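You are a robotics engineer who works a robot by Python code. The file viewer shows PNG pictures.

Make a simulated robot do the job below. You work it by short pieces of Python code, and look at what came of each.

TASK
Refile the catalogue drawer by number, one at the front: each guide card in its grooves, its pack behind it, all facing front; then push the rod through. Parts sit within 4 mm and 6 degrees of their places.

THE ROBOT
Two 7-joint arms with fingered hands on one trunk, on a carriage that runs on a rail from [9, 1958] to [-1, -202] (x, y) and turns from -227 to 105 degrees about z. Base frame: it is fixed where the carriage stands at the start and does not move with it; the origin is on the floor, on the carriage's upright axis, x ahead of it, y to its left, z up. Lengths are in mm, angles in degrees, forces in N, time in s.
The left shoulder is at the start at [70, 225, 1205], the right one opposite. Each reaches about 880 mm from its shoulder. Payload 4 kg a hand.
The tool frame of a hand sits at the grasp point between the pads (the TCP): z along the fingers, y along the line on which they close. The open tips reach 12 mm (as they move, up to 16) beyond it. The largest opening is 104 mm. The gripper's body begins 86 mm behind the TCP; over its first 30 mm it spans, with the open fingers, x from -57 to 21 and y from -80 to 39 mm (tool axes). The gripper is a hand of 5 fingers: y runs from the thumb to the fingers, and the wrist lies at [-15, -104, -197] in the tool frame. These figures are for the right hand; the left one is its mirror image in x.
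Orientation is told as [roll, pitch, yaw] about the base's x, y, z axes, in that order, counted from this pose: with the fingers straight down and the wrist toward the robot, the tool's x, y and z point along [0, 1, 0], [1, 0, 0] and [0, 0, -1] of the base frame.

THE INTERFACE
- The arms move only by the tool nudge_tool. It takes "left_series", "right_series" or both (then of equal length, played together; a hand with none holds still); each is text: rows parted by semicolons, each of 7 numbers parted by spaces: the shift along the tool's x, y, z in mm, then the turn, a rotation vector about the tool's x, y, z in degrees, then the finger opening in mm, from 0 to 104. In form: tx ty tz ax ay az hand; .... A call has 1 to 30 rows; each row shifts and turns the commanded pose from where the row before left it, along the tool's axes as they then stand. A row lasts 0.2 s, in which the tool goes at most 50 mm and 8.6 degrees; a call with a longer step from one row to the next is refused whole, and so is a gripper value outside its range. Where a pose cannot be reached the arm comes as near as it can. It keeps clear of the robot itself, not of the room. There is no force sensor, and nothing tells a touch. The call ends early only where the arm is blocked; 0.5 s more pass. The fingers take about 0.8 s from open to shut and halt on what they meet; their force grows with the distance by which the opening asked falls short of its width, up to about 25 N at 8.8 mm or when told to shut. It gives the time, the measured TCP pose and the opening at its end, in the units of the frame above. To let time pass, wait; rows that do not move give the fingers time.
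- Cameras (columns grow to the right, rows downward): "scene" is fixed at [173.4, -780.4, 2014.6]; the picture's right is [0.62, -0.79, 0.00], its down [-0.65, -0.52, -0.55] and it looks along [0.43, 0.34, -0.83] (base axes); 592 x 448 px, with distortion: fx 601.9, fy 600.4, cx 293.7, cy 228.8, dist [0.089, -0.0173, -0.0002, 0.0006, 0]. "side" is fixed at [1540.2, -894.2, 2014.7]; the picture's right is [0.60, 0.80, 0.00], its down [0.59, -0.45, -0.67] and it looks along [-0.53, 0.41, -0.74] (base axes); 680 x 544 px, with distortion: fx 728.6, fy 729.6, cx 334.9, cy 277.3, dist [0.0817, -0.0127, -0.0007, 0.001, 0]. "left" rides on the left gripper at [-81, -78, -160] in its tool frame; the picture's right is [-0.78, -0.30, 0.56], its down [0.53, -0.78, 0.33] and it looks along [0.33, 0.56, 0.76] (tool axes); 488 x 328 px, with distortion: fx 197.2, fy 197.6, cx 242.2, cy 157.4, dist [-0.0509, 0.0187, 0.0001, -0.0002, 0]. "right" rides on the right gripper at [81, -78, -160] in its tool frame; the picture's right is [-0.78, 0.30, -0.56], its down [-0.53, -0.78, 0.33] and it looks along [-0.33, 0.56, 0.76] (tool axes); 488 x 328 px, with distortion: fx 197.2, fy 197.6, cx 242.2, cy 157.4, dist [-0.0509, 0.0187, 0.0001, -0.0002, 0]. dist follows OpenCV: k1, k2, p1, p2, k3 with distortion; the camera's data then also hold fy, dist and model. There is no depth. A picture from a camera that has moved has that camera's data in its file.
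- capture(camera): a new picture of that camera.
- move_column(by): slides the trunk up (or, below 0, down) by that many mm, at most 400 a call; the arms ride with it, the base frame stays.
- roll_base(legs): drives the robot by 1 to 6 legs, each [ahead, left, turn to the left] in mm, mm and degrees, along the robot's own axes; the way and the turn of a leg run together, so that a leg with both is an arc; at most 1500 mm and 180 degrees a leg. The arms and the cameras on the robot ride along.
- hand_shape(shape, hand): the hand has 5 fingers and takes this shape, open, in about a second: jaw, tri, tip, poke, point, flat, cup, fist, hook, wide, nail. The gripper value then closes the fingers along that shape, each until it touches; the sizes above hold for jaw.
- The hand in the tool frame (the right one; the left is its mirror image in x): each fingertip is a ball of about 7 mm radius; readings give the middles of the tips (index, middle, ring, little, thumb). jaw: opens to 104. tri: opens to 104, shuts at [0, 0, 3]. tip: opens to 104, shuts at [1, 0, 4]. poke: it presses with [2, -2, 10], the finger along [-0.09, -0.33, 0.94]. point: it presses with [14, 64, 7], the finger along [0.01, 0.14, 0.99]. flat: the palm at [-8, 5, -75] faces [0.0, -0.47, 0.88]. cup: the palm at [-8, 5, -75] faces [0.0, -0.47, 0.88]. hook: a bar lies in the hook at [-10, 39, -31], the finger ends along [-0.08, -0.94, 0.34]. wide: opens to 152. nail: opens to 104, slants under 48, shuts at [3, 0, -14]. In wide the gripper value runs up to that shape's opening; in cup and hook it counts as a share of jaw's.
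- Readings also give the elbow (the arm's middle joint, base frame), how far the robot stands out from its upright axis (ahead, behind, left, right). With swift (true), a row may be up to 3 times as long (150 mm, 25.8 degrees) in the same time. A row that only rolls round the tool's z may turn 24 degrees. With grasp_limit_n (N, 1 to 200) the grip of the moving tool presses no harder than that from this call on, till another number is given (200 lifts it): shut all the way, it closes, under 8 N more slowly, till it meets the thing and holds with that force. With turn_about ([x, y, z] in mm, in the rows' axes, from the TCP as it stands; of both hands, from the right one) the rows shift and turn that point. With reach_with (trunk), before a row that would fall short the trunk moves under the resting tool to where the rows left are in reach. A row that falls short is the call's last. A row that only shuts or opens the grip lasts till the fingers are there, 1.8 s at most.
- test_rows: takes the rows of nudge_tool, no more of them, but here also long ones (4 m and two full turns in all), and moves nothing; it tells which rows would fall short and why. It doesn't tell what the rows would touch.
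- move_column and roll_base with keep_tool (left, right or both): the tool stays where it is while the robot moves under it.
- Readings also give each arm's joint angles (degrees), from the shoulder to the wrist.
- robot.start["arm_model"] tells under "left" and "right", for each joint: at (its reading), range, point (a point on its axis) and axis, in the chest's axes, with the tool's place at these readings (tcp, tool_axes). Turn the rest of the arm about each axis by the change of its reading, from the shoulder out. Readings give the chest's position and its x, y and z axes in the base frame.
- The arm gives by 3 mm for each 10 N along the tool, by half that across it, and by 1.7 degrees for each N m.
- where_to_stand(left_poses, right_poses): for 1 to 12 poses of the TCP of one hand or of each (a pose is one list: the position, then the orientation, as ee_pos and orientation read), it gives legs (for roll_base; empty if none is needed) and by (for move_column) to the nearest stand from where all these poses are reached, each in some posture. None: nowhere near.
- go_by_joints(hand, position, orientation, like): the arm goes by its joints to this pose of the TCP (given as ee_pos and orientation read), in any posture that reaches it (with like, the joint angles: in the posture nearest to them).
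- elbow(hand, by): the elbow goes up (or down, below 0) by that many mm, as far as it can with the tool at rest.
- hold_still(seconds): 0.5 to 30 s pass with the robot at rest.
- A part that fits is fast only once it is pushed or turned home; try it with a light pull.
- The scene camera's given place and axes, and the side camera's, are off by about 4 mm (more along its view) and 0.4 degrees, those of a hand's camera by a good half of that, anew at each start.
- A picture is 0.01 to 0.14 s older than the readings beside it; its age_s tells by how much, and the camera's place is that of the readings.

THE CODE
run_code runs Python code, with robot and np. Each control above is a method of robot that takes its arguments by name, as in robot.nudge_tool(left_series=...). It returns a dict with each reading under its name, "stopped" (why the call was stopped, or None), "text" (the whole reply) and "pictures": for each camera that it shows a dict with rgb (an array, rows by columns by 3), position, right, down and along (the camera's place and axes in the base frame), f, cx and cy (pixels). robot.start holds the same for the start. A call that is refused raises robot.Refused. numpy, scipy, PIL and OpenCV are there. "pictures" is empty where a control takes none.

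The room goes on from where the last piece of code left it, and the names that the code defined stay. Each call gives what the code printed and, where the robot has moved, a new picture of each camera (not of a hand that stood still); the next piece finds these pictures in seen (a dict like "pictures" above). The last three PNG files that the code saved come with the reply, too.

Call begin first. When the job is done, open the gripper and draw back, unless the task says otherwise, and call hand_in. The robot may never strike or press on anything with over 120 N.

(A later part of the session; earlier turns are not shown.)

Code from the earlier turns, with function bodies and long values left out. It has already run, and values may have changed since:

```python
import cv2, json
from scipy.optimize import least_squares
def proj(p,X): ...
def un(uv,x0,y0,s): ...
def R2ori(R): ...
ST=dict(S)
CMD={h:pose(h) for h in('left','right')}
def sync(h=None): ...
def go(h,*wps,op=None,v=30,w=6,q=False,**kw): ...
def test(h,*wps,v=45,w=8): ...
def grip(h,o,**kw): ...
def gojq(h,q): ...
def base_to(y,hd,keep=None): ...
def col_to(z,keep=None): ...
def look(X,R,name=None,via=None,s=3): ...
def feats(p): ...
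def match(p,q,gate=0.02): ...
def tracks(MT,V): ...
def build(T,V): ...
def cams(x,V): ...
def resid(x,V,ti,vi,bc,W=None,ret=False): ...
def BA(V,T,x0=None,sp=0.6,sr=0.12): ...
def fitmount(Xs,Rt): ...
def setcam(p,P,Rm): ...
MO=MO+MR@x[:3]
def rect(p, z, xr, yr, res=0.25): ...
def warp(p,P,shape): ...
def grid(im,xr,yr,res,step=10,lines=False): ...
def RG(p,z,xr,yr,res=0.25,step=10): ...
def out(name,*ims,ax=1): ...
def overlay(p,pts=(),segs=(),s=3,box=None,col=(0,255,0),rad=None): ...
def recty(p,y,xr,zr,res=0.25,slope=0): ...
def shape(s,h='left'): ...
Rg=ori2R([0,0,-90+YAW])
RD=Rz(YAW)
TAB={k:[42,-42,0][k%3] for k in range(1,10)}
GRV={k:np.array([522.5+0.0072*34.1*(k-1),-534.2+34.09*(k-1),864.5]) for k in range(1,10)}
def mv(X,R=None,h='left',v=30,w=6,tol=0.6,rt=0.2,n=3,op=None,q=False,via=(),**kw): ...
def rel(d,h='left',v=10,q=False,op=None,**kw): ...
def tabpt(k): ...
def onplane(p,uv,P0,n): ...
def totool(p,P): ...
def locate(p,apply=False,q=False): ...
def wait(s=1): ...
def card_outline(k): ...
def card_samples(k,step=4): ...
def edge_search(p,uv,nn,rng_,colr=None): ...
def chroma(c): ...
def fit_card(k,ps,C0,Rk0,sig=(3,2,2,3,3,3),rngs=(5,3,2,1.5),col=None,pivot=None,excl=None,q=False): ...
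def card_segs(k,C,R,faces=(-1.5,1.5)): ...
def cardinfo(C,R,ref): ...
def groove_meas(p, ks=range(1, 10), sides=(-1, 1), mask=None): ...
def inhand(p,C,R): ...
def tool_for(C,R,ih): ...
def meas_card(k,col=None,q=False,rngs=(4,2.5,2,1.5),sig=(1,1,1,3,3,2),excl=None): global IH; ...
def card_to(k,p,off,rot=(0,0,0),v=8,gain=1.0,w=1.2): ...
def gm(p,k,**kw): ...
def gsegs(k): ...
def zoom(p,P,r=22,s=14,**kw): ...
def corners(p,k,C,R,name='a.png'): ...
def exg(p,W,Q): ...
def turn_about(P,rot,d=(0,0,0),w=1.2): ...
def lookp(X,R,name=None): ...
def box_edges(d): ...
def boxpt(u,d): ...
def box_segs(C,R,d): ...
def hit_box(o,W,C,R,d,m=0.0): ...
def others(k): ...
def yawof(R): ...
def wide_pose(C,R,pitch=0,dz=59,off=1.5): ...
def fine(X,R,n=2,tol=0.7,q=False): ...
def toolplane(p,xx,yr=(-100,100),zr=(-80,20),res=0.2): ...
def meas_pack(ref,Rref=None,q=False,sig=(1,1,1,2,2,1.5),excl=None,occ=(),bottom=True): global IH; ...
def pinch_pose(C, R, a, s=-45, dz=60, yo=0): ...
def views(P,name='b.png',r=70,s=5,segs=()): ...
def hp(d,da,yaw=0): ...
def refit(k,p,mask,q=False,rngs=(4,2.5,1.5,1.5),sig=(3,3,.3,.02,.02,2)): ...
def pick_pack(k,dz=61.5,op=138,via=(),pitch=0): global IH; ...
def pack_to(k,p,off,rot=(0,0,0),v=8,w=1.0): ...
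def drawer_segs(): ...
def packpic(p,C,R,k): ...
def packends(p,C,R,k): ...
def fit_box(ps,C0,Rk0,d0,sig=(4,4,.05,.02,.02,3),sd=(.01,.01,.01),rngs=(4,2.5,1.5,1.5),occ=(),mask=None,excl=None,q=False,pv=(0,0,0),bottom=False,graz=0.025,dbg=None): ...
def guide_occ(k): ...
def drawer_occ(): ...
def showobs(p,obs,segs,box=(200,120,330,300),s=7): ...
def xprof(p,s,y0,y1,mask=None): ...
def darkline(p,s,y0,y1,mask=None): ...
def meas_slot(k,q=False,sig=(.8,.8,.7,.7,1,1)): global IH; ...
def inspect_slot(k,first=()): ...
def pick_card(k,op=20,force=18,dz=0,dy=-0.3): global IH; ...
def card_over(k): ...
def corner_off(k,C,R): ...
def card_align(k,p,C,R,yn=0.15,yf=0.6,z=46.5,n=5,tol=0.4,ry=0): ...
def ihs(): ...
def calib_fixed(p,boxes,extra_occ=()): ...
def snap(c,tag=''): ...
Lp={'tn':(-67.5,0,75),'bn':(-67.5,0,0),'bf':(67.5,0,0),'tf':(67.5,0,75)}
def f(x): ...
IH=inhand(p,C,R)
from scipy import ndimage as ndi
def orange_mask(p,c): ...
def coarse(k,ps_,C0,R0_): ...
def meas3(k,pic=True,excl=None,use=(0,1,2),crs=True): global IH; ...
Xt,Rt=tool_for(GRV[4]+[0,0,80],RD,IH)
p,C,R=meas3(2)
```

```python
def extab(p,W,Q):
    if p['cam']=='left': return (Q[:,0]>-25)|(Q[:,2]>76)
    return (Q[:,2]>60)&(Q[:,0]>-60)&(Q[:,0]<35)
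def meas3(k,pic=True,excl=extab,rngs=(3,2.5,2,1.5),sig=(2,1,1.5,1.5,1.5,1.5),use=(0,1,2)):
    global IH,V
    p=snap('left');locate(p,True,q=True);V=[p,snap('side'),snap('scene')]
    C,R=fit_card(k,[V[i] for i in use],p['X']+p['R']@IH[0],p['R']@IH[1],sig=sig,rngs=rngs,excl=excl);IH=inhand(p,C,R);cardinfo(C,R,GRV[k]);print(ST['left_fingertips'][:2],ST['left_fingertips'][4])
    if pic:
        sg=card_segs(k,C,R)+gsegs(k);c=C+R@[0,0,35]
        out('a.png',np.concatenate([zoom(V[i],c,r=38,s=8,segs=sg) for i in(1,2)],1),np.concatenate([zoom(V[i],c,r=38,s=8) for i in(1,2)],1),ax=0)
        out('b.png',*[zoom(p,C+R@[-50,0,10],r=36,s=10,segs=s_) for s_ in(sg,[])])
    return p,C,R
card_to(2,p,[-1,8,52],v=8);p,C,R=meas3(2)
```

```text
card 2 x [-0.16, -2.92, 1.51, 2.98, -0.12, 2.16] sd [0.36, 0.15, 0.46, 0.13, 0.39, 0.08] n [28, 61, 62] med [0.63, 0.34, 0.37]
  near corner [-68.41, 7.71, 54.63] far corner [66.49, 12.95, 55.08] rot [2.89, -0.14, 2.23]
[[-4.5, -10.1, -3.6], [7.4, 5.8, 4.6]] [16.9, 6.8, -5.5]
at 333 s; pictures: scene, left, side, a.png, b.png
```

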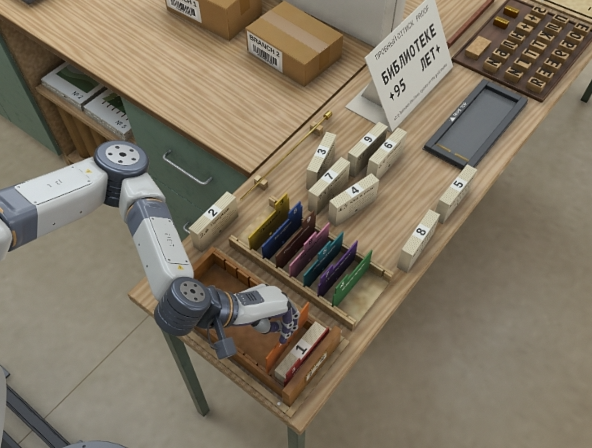

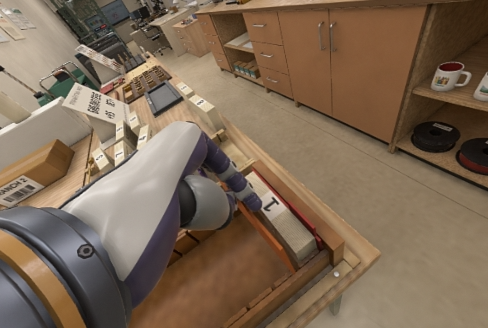

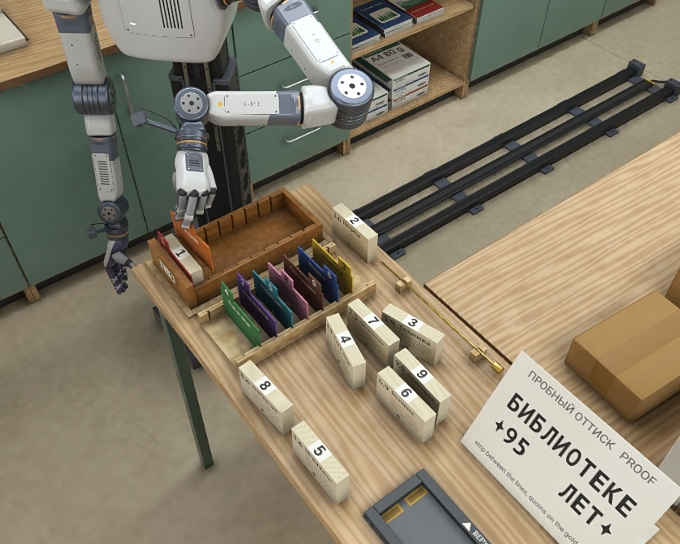

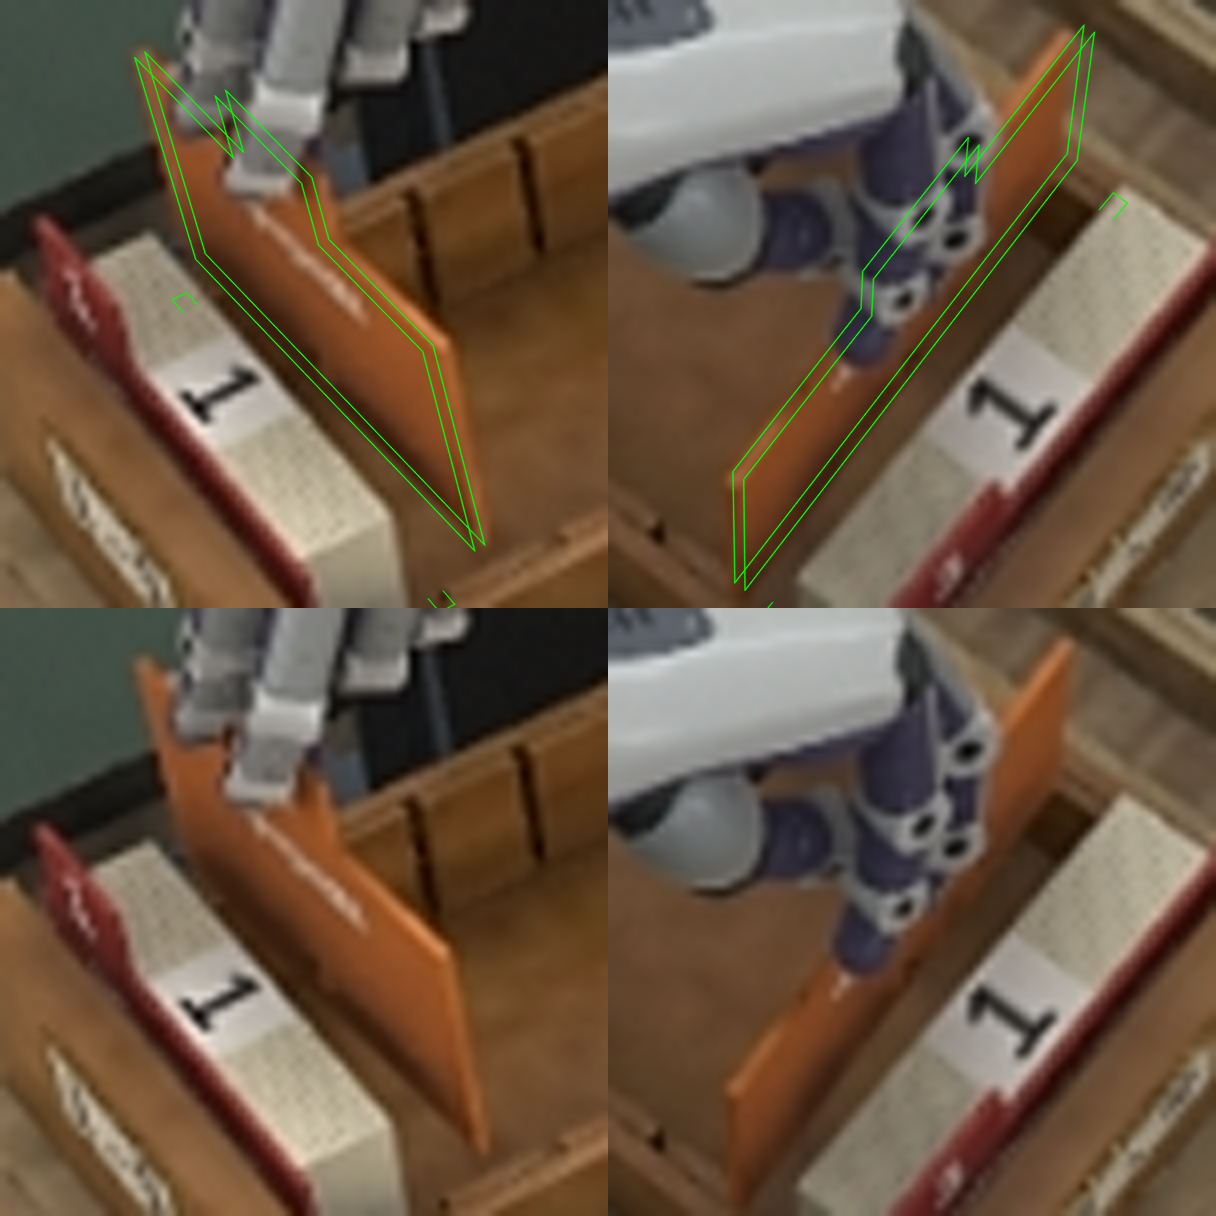

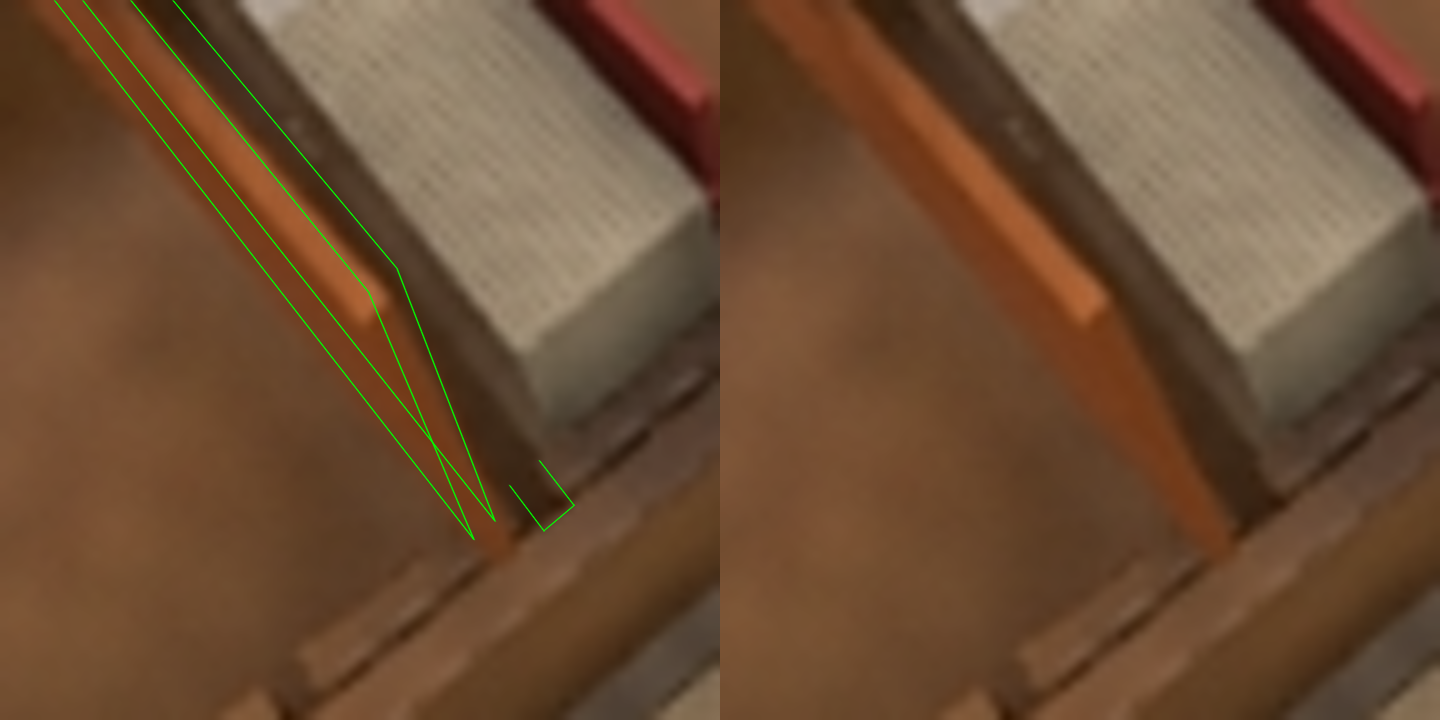

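```python
def zbox(p,P,r):
    u,v=proj(p,P)[0].round().astype(int);h,w=p['rgb'].shape[:2];u=min(max(u,r),w-r);v=min(max(v,r),h-r);return u-r,v-r
def manual(k,C,R,side={},scene={},left={}):
    c=C+R@[0,0,35];O=[]
    for cam,D,P,r,s in((V[1],side,c,38,8),(V[2],scene,c,38,8),(V[0],left,C+R@[-50,0,10],36,10)):
        O+=[(cam,un(u,*zbox(cam,P,r),s),Lp[n]) for n,u in D.items()]
    def f(x): return np.concatenate([proj(cam,C+x[:3]+cv2.Rodrigues(np.radians(x[3:]))[0]@R@np.array(L))[0]-uv for cam,uv,L in O]+[x/20])
    s=least_squares(f,np.zeros(6));print(f(s.x)[:-6].round(1));return C+s.x[:3],cv2.Rodrigues(np.radians(s.x[3:]))[0]@R
def pic3(k,C,R):
    sg=card_segs(k,C,R)+gsegs(k);c=C+R@[0,0,35]
    out('a.png',np.concatenate([zoom(V[i],c,r=38,s=8,segs=sg) for i in(1,2)],1),np.concatenate([zoom(V[i],c,r=38,s=8) for i in(1,2)],1),ax=0)
    out('b.png',*[zoom(V[0],C+R@[-50,0,10],r=36,s=10,segs=s_) for s_ in(sg,[])])
C1,R1=manual(2,C,R,side=dict(tn=(143,52),tf=(445,342),bf=(487,544)),scene=dict(tf=(460,32),tn=(125,480),bn=(129,597)),left=dict(tn=(379,312),bn=(511,557)))
cardinfo(C1,R1,GRV[2])
C,R=fit_card(2,V,C1,R1,sig=(.5,.5,.5,.5,.5,.5),rngs=(1.2,1.2,1,1),excl=extab,pivot=(0,0,37));cardinfo(C,R,GRV[2]);IH=inhand(p,C,R);pic3(2,C,R)
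```

```text
[-0.1 -0.  -0.1  0.5 -0.2  0.1 -0.2 -0.4 -0.6 -0.2 -0.4  0.3  0.4 -0.1 -0.3 -0.3]
  near corner [-71.41, 7.12, 53.43] far corner [63.27, 16.15, 51.19] rot [1.35, 1.0, 3.82]
  card 2 x [0.34, 0.05, -0.85, -0.33, -0.69, -0.0] sd [0.16, 0.06, 0.29, 0.09, 0.26, 0.06] n [36, 61, 67] med [0.19, 0.13, 0.2]
  near corner [-70.64, 6.97, 51.79] far corner [64.06, 15.98, 51.12] rot [1.0, 0.32, 3.82]
at 333 s; pictures: a.png, b.png
```

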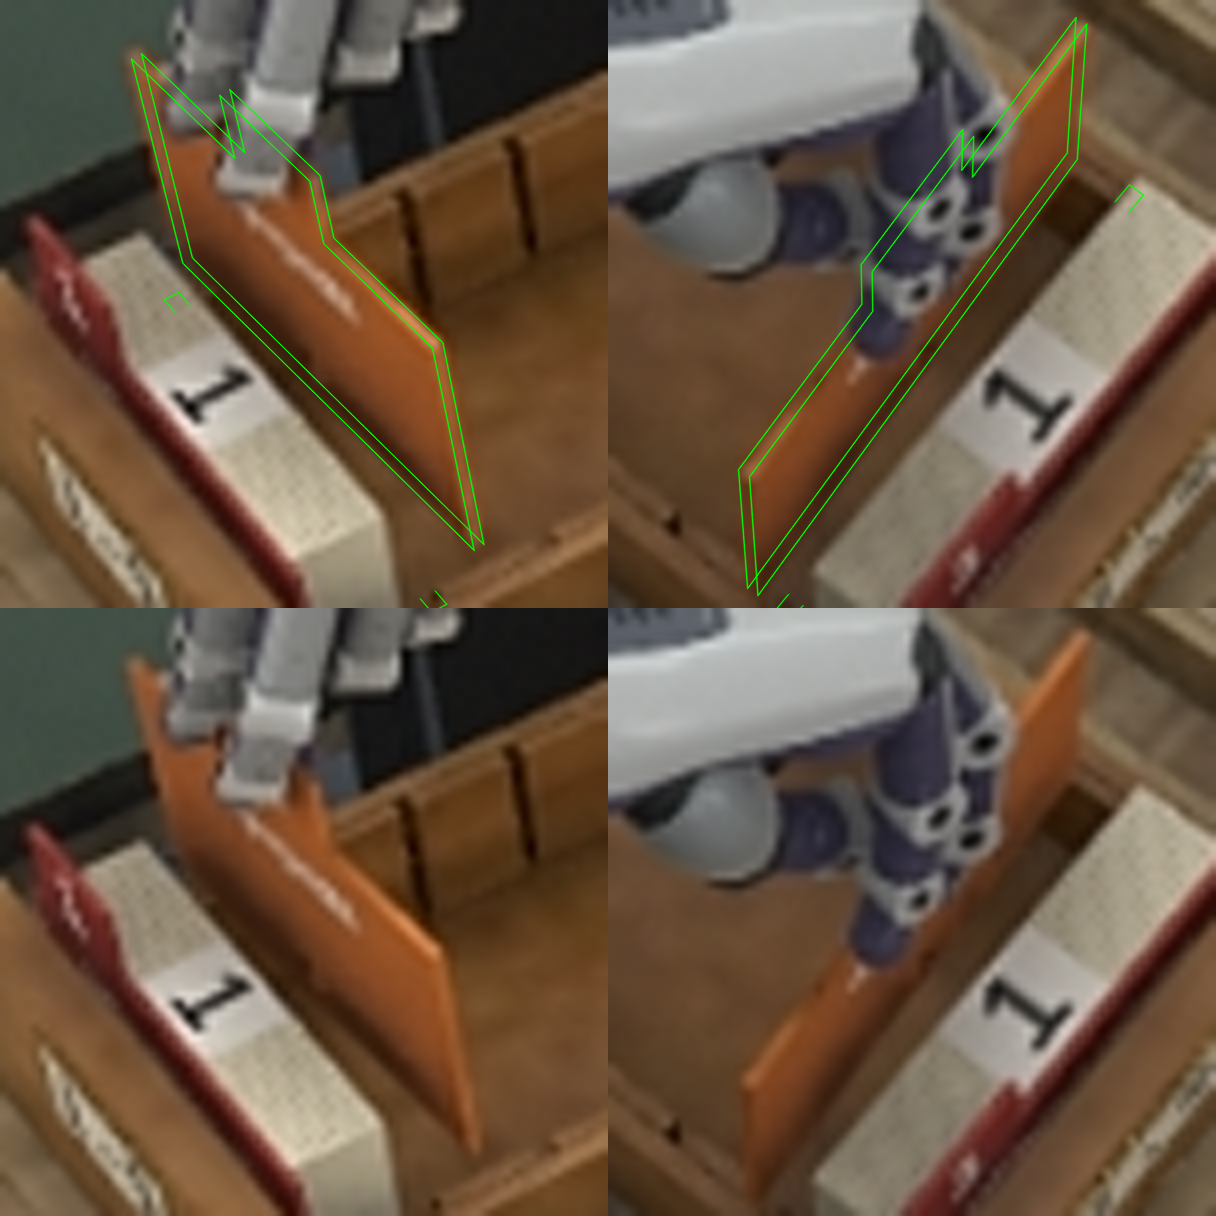

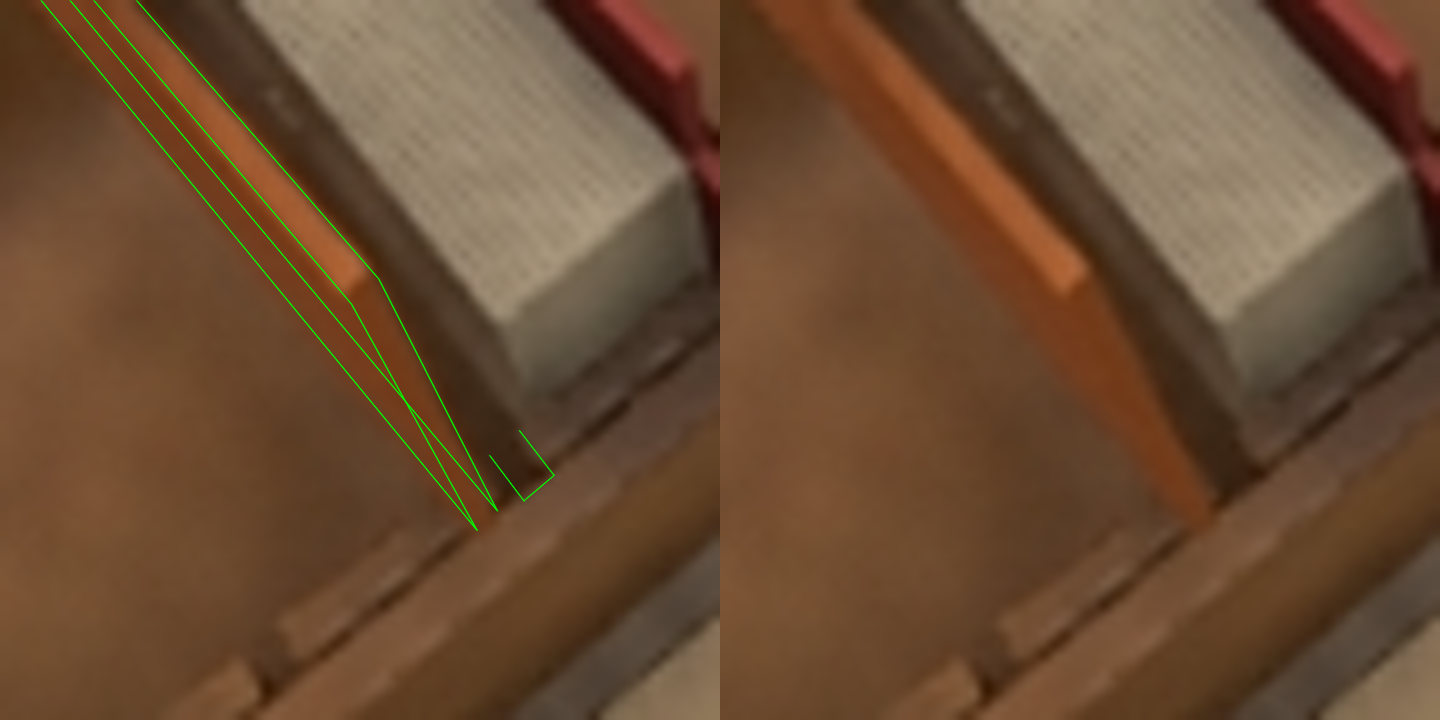

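```python
card_to(2,p,[0.2,0.3,47],v=3);p,C,R=meas3(2,rngs=(2,1.5,1.2,1),sig=(.7,.7,.7,1.5,1,1.5))
```

```text
card 2 x [0.65, 0.01, 1.39, 0.71, -0.04, 0.48] sd [0.28, 0.1, 0.37, 0.1, 0.29, 0.06] n [34, 47, 67] med [0.22, 0.18, 0.47]
  near corner [-66.78, -0.05, 47.84] far corner [68.22, 0.85, 47.86] rot [0.64, -0.0, 0.38]
[[-4.5, -10.1, -3.6], [7.4, 5.8, 4.6]] [16.9, 6.8, -5.5]
at 335 s; pictures: scene, left, side, a.png, b.png
```

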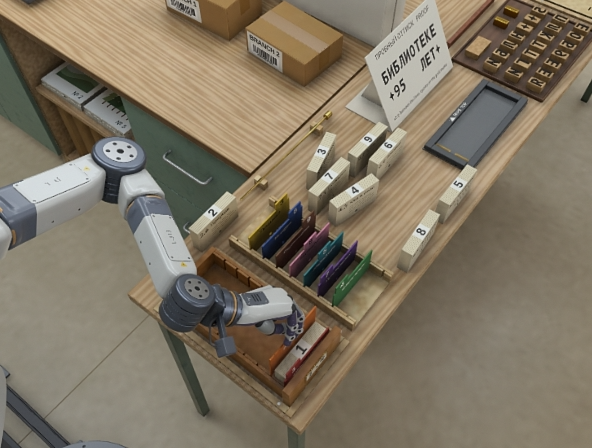

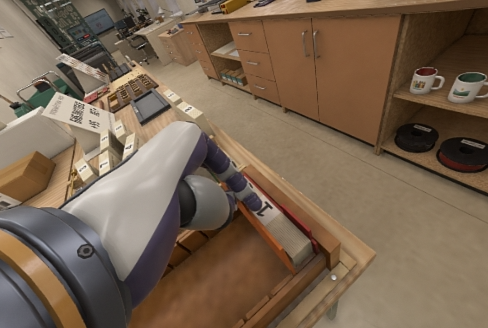

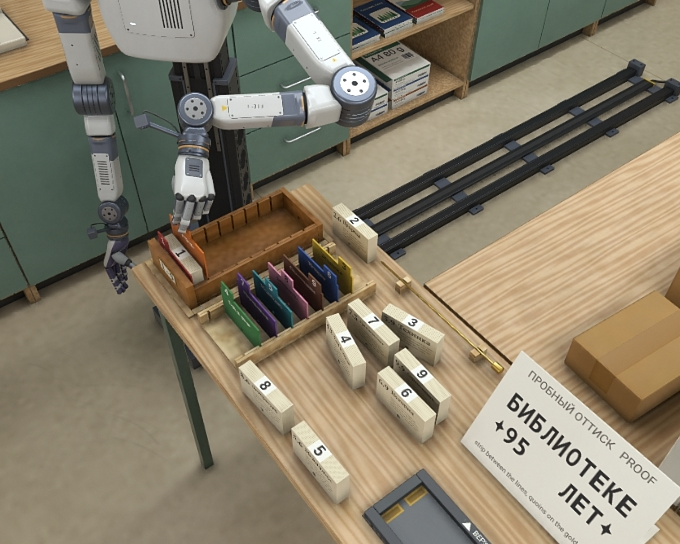

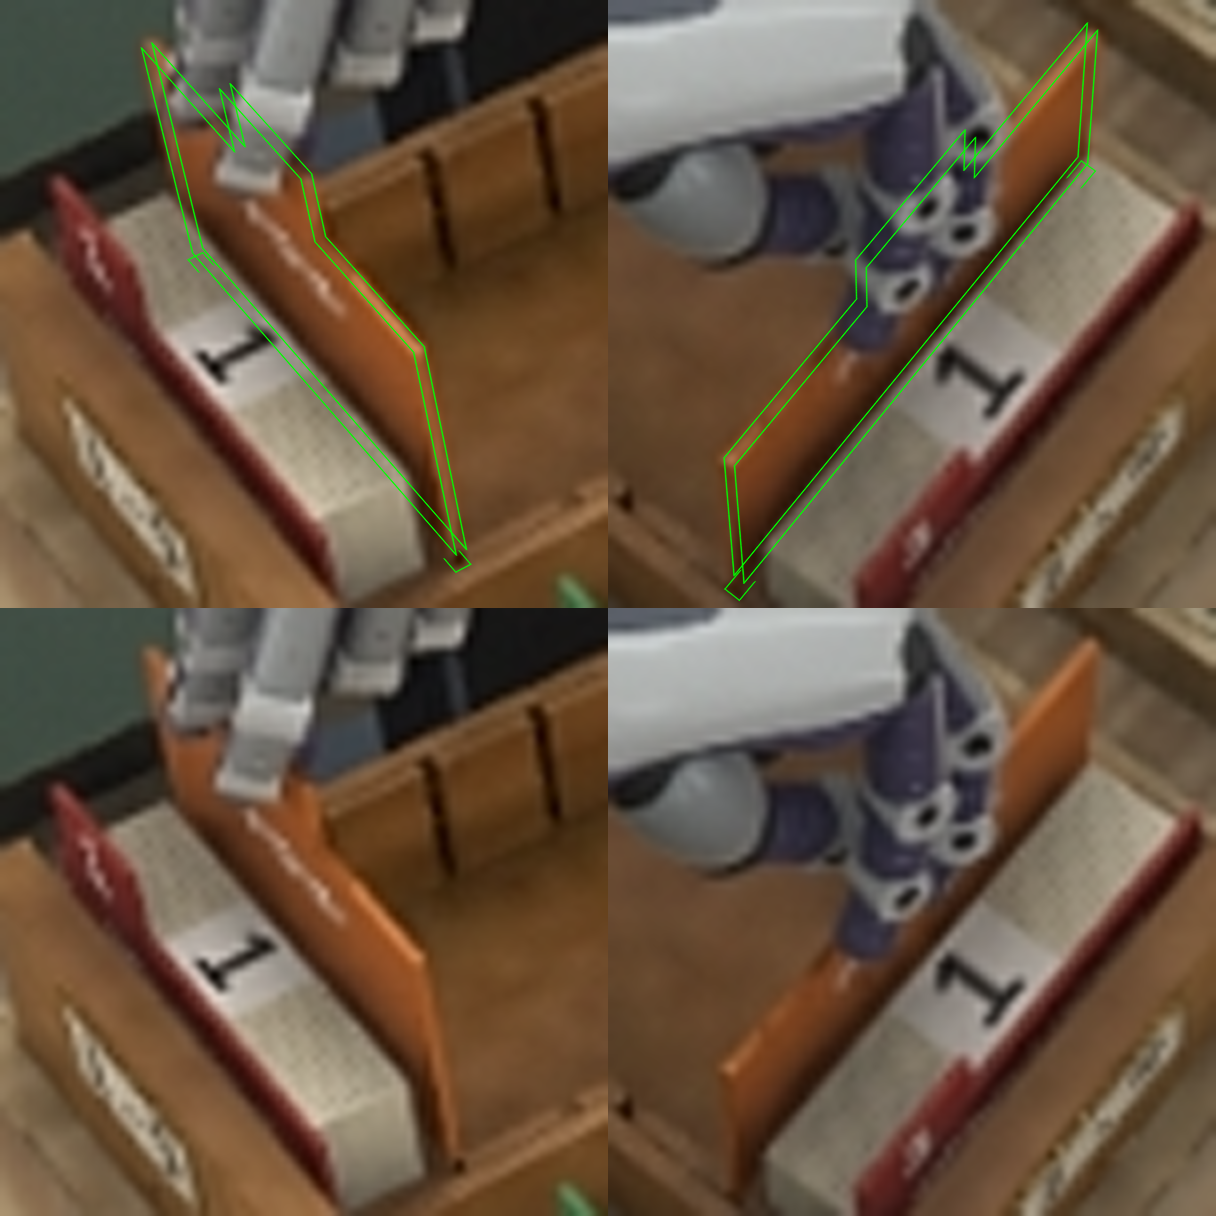

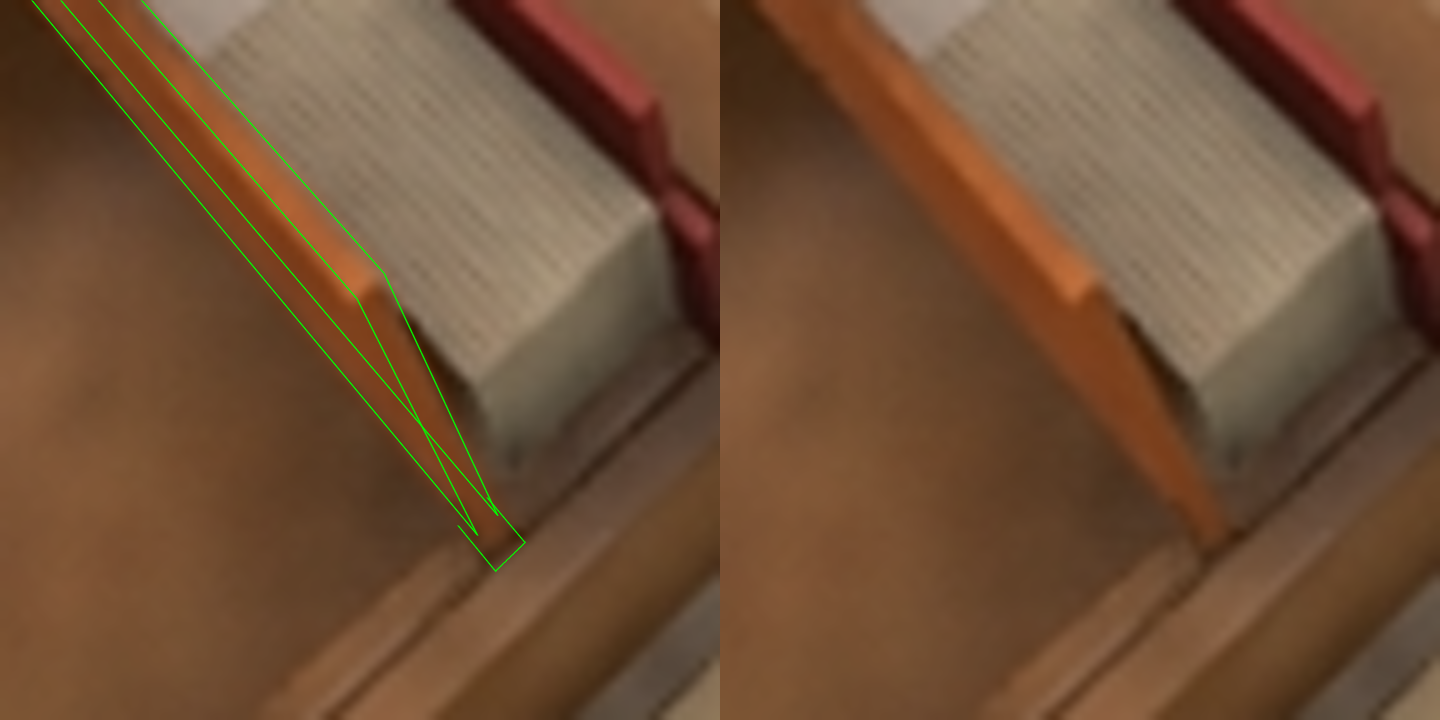

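```python
def extab2(p,W,Q): return extab(p,W,Q)|((np.abs(Q[:,0])>58)&(W[:,2]<911))|((p['cam']!='left')&(Q[:,2]<1))
rel([0.6,-0.1,-8.5],v=2,q=True);wait(0.8);p,C,R=meas3(2,rngs=(2,1.5,1.2,1),sig=(.7,.7,.7,1.5,1.5,1.5),excl=extab2)
```

```text
card 2 x [0.64, -0.06, -0.03, 0.15, 0.76, -0.17] sd [0.3, 0.1, 0.42, 0.11, 0.33, 0.07] n [29, 31, 42] med [0.15, 0.12, 0.24]
  near corner [-67.95, -0.28, 40.53] far corner [67.04, 0.16, 38.76] rot [0.82, 0.75, 0.18]
[[-4.2, -10.2, -3.0], [7.4, 5.8, 4.6]] [16.9, 6.8, -5.5]
at 337 s; pictures: scene, left, side, a.png, b.png
```

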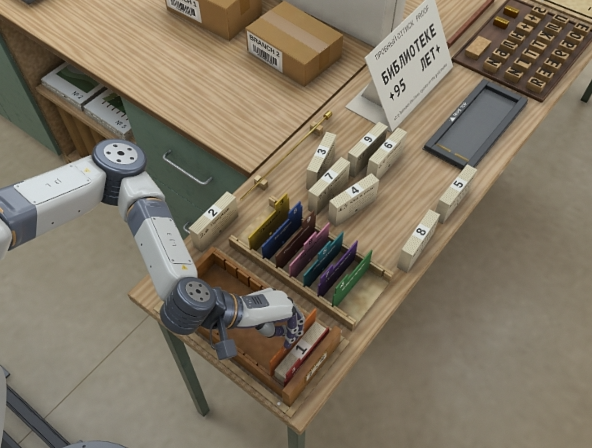

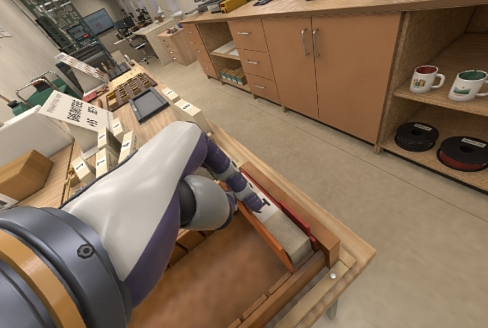

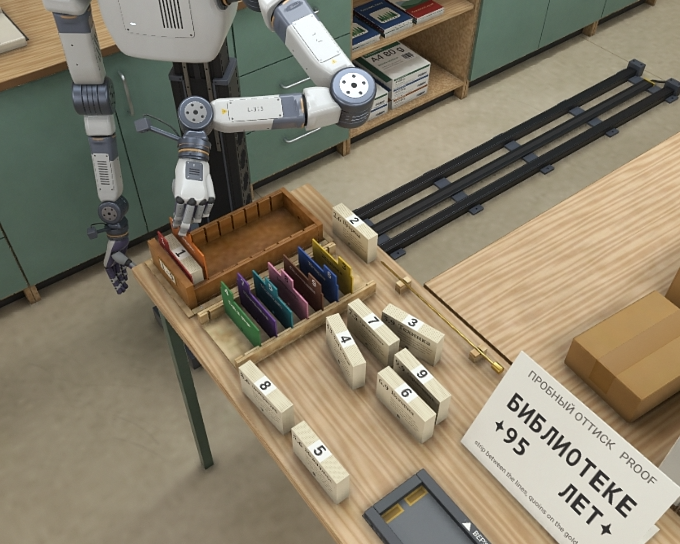

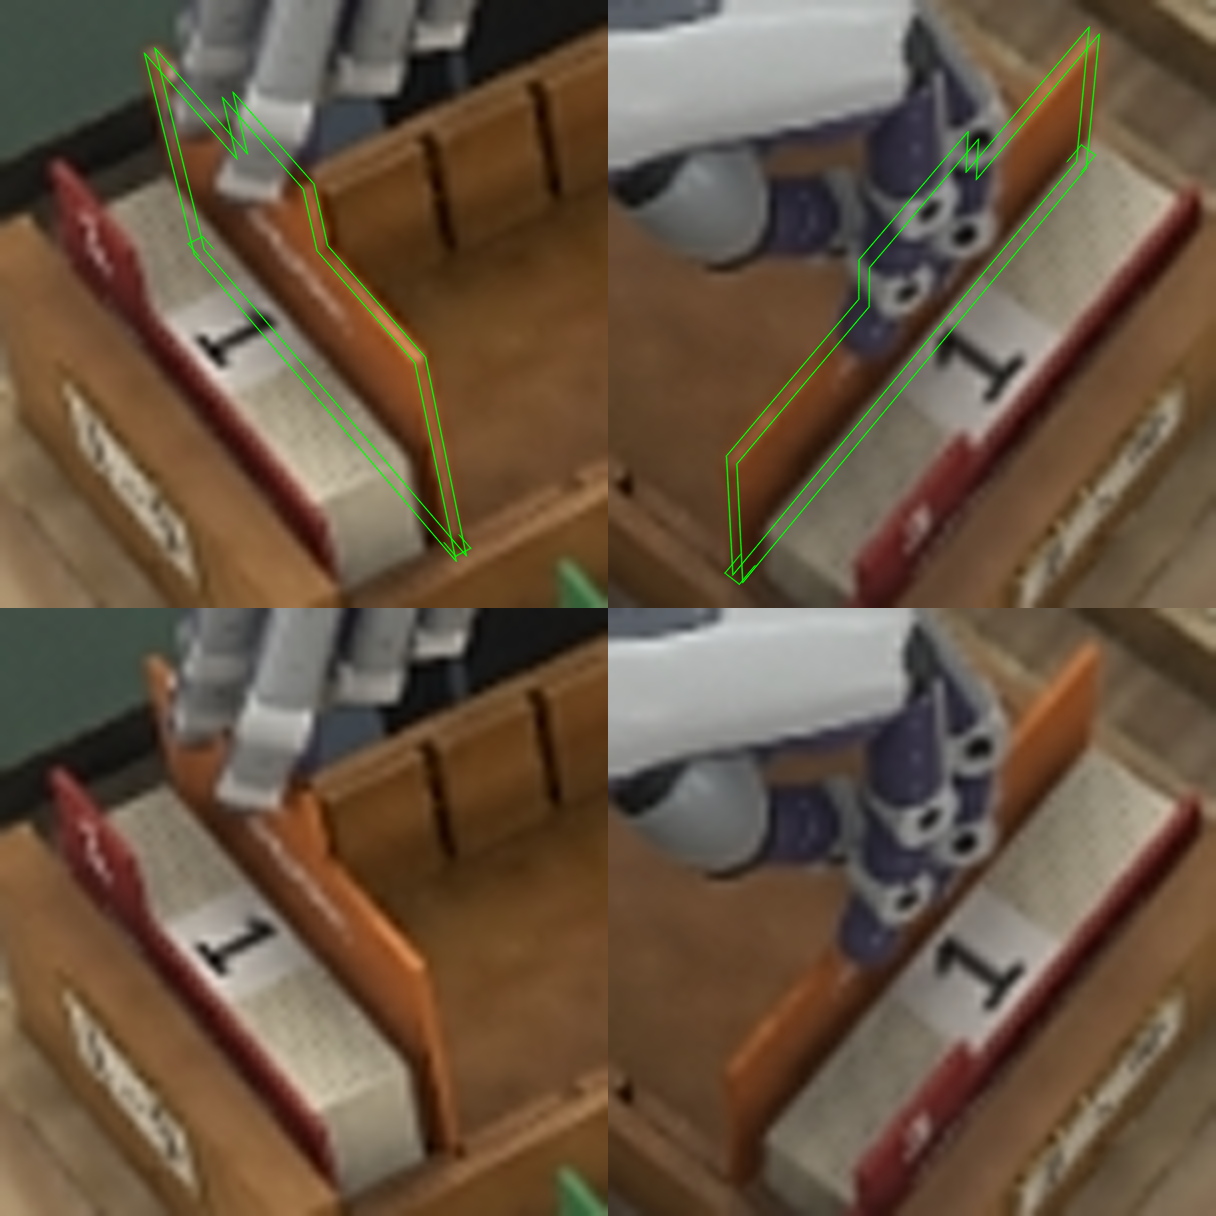

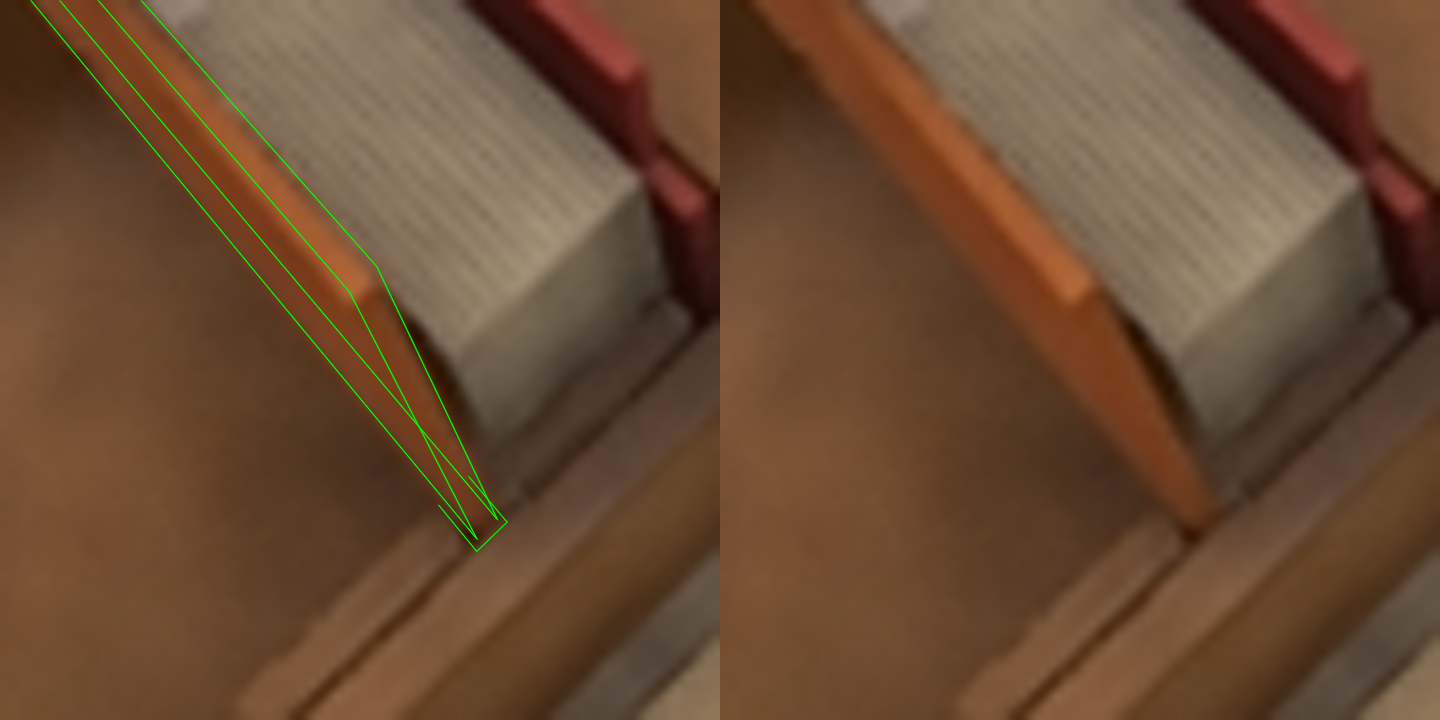

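```python
rel([0.2,0.4,-14],v=3,q=True);wait(0.6);p,C,R=meas3(2,rngs=(2,1.5,1.2,1),sig=(.7,.7,.7,1,1,1),excl=extab2,pic=False)
e=corner_off(2,C,R);assert e[:,2].max()<30 and abs(e[0,2]-e[1,2])<5
rel([0.2,0.5,-20],v=3,q=True);wait(0.6);p,C,R=meas3(2,rngs=(2,1.5,1.2,1),sig=(.7,.7,.7,1,1,1),excl=extab2)
```

```text
card 2 x [0.61, 0.42, -0.69, -0.93, -0.13, 0.04] sd [0.31, 0.1, 0.43, 0.12, 0.39, 0.08] n [28, 25, 30] med [0.15, 0.08, 0.31]
  near corner [-67.36, 0.07, 25.69] far corner [67.63, 0.62, 24.32] rot [-0.14, 0.58, 0.23]
[[-4.2, -10.2, -3.0], [7.4, 5.8, 4.6]] [16.9, 6.8, -5.5]
  card 2 x [-0.2, -0.18, -0.34, -0.04, -0.34, -0.15] sd [0.33, 0.12, 0.46, 0.14, 0.51, 0.1] n [23, 20, 18] med [0.13, 0.11, 0.27]
  near corner [-65.19, -0.45, 5.25] far corner [69.8, -0.3, 4.53] rot [-0.16, 0.31, 0.06]
[[-4.2, -10.2, -3.0], [7.4, 5.8, 4.6]] [16.9, 6.8, -5.5]
at 342 s; pictures: scene, left, side, a.png, b.png
```

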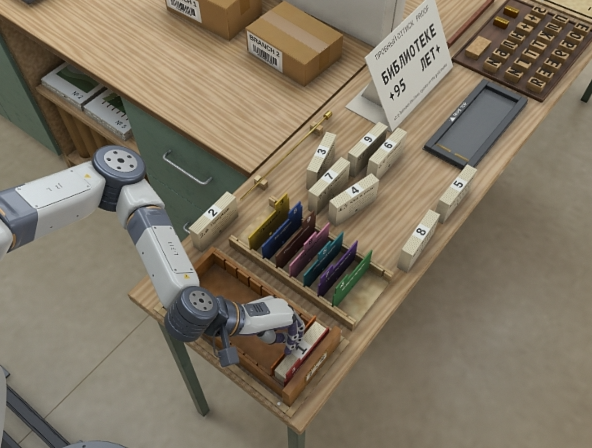

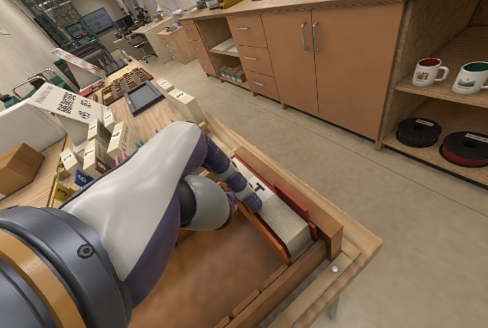

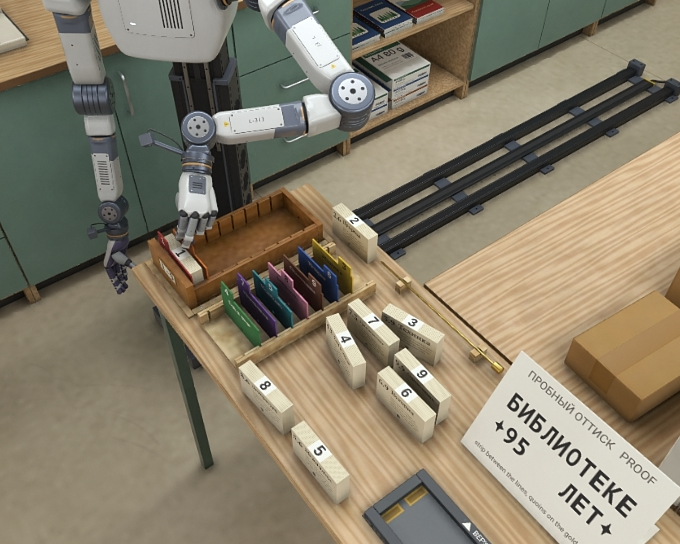

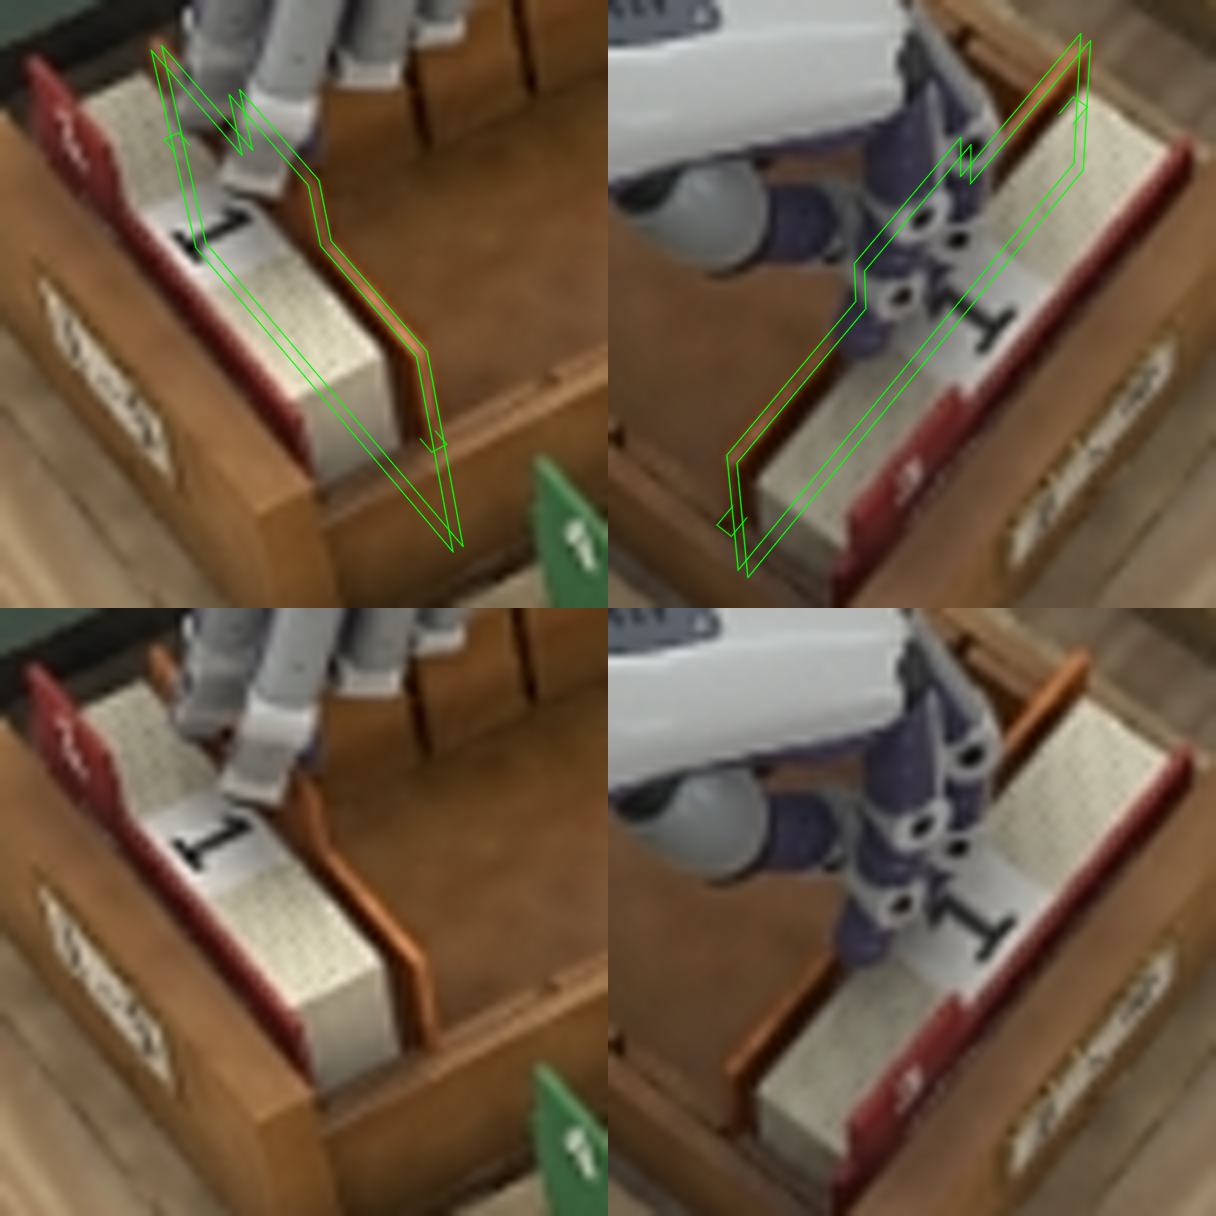

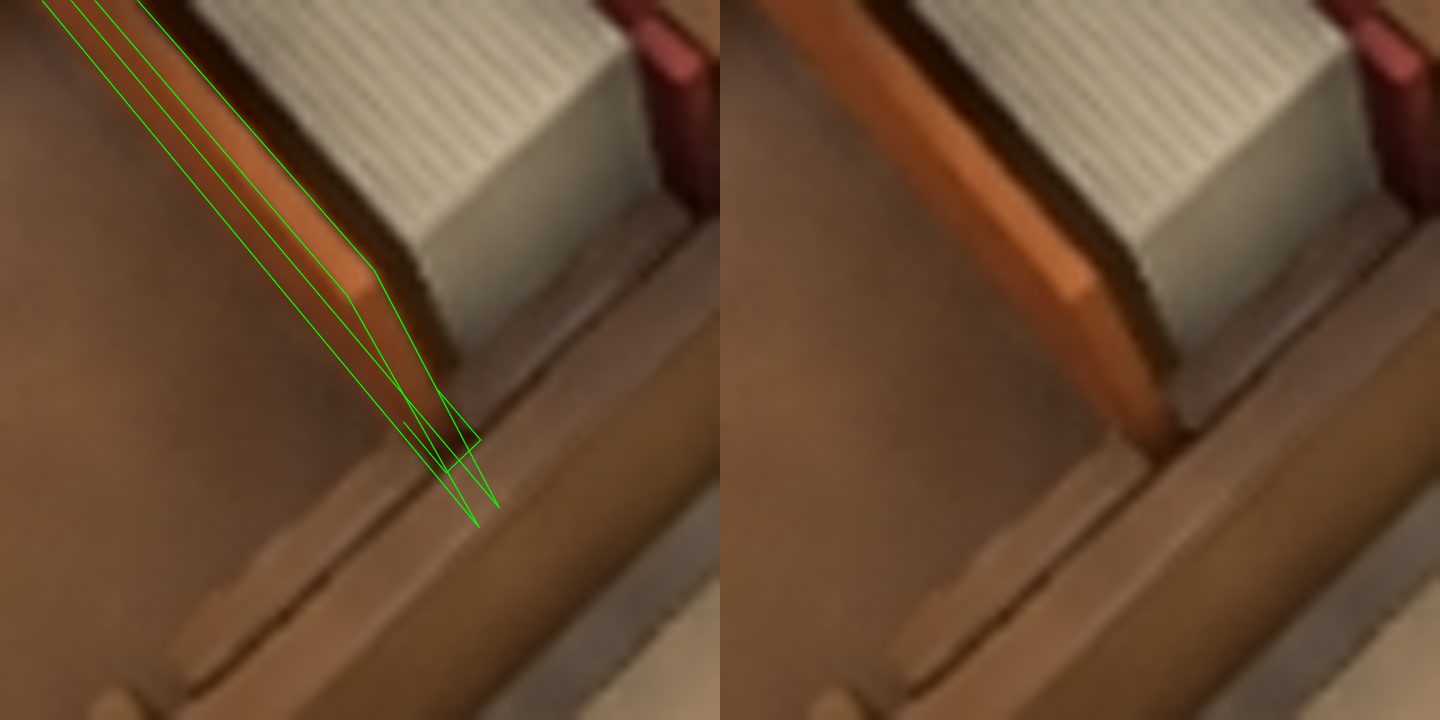

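```python
rel([-1,0,-2],v=1.5,q=True)
for o in (8,16,26,40): grip('left',o,grasp_limit_n=10);print(ST['left_fingertips'][:2],ST['left_fingertips'][4])
wait(0.5);views(GRV[2]+[0,0,70],r=40,s=8)
rel([0,0,12],v=3,q=True);rel([0,0,35],v=8,q=True)
def inspect_guide(k,first=()):
    sync('left');go('left',*first,([590,GRV[k][1]+50,1020],Rg),v=25,w=8,q=True);grip('left',20);wait(1)
    p=snap('left');locate(p,True);p['held']=False
    y=GRV[k][1];out('a.png',RG(p,940.5,(440,610),(y-60,y+20),0.2),recty(p,y+1.5,(440,610),(850,975),0.2,-0.0065),ax=0);print('centre',GRV[k]);return p
p=inspect_guide(2)
```

```text
opening 11.6
[[-9.0, 9.8, 4.1], [9.7, 14.2, 5.1]] [6.9, -18.0, 4.1]
opening 16.1
[[-9.7, 14.7, 4.2], [7.5, 16.1, 3.7]] [6.9, -18.3, 2.3]
opening 29.3
[[-9.2, 19.8, 4.2], [8.1, 22.0, 3.8]] [2.6, -23.7, 1.4]
opening 41.7
[[-8.1, 26.8, 4.9], [9.8, 27.1, 4.2]] [2.0, -30.3, 3.2]
opening 20.7
  loc n=240 near=53 TCP [591.22, -449.08, 1018.24] reading [590.0, -450.7, 1019.2] drot [-0.06, -0.08, 0.01] sig [0.12, 0.11, 0.24, 0.01, 0.01, 0.01]
centre [ 522.7 -500.4  864.5]
at 355 s; pictures: scene, left, side, b.png, a.png
```

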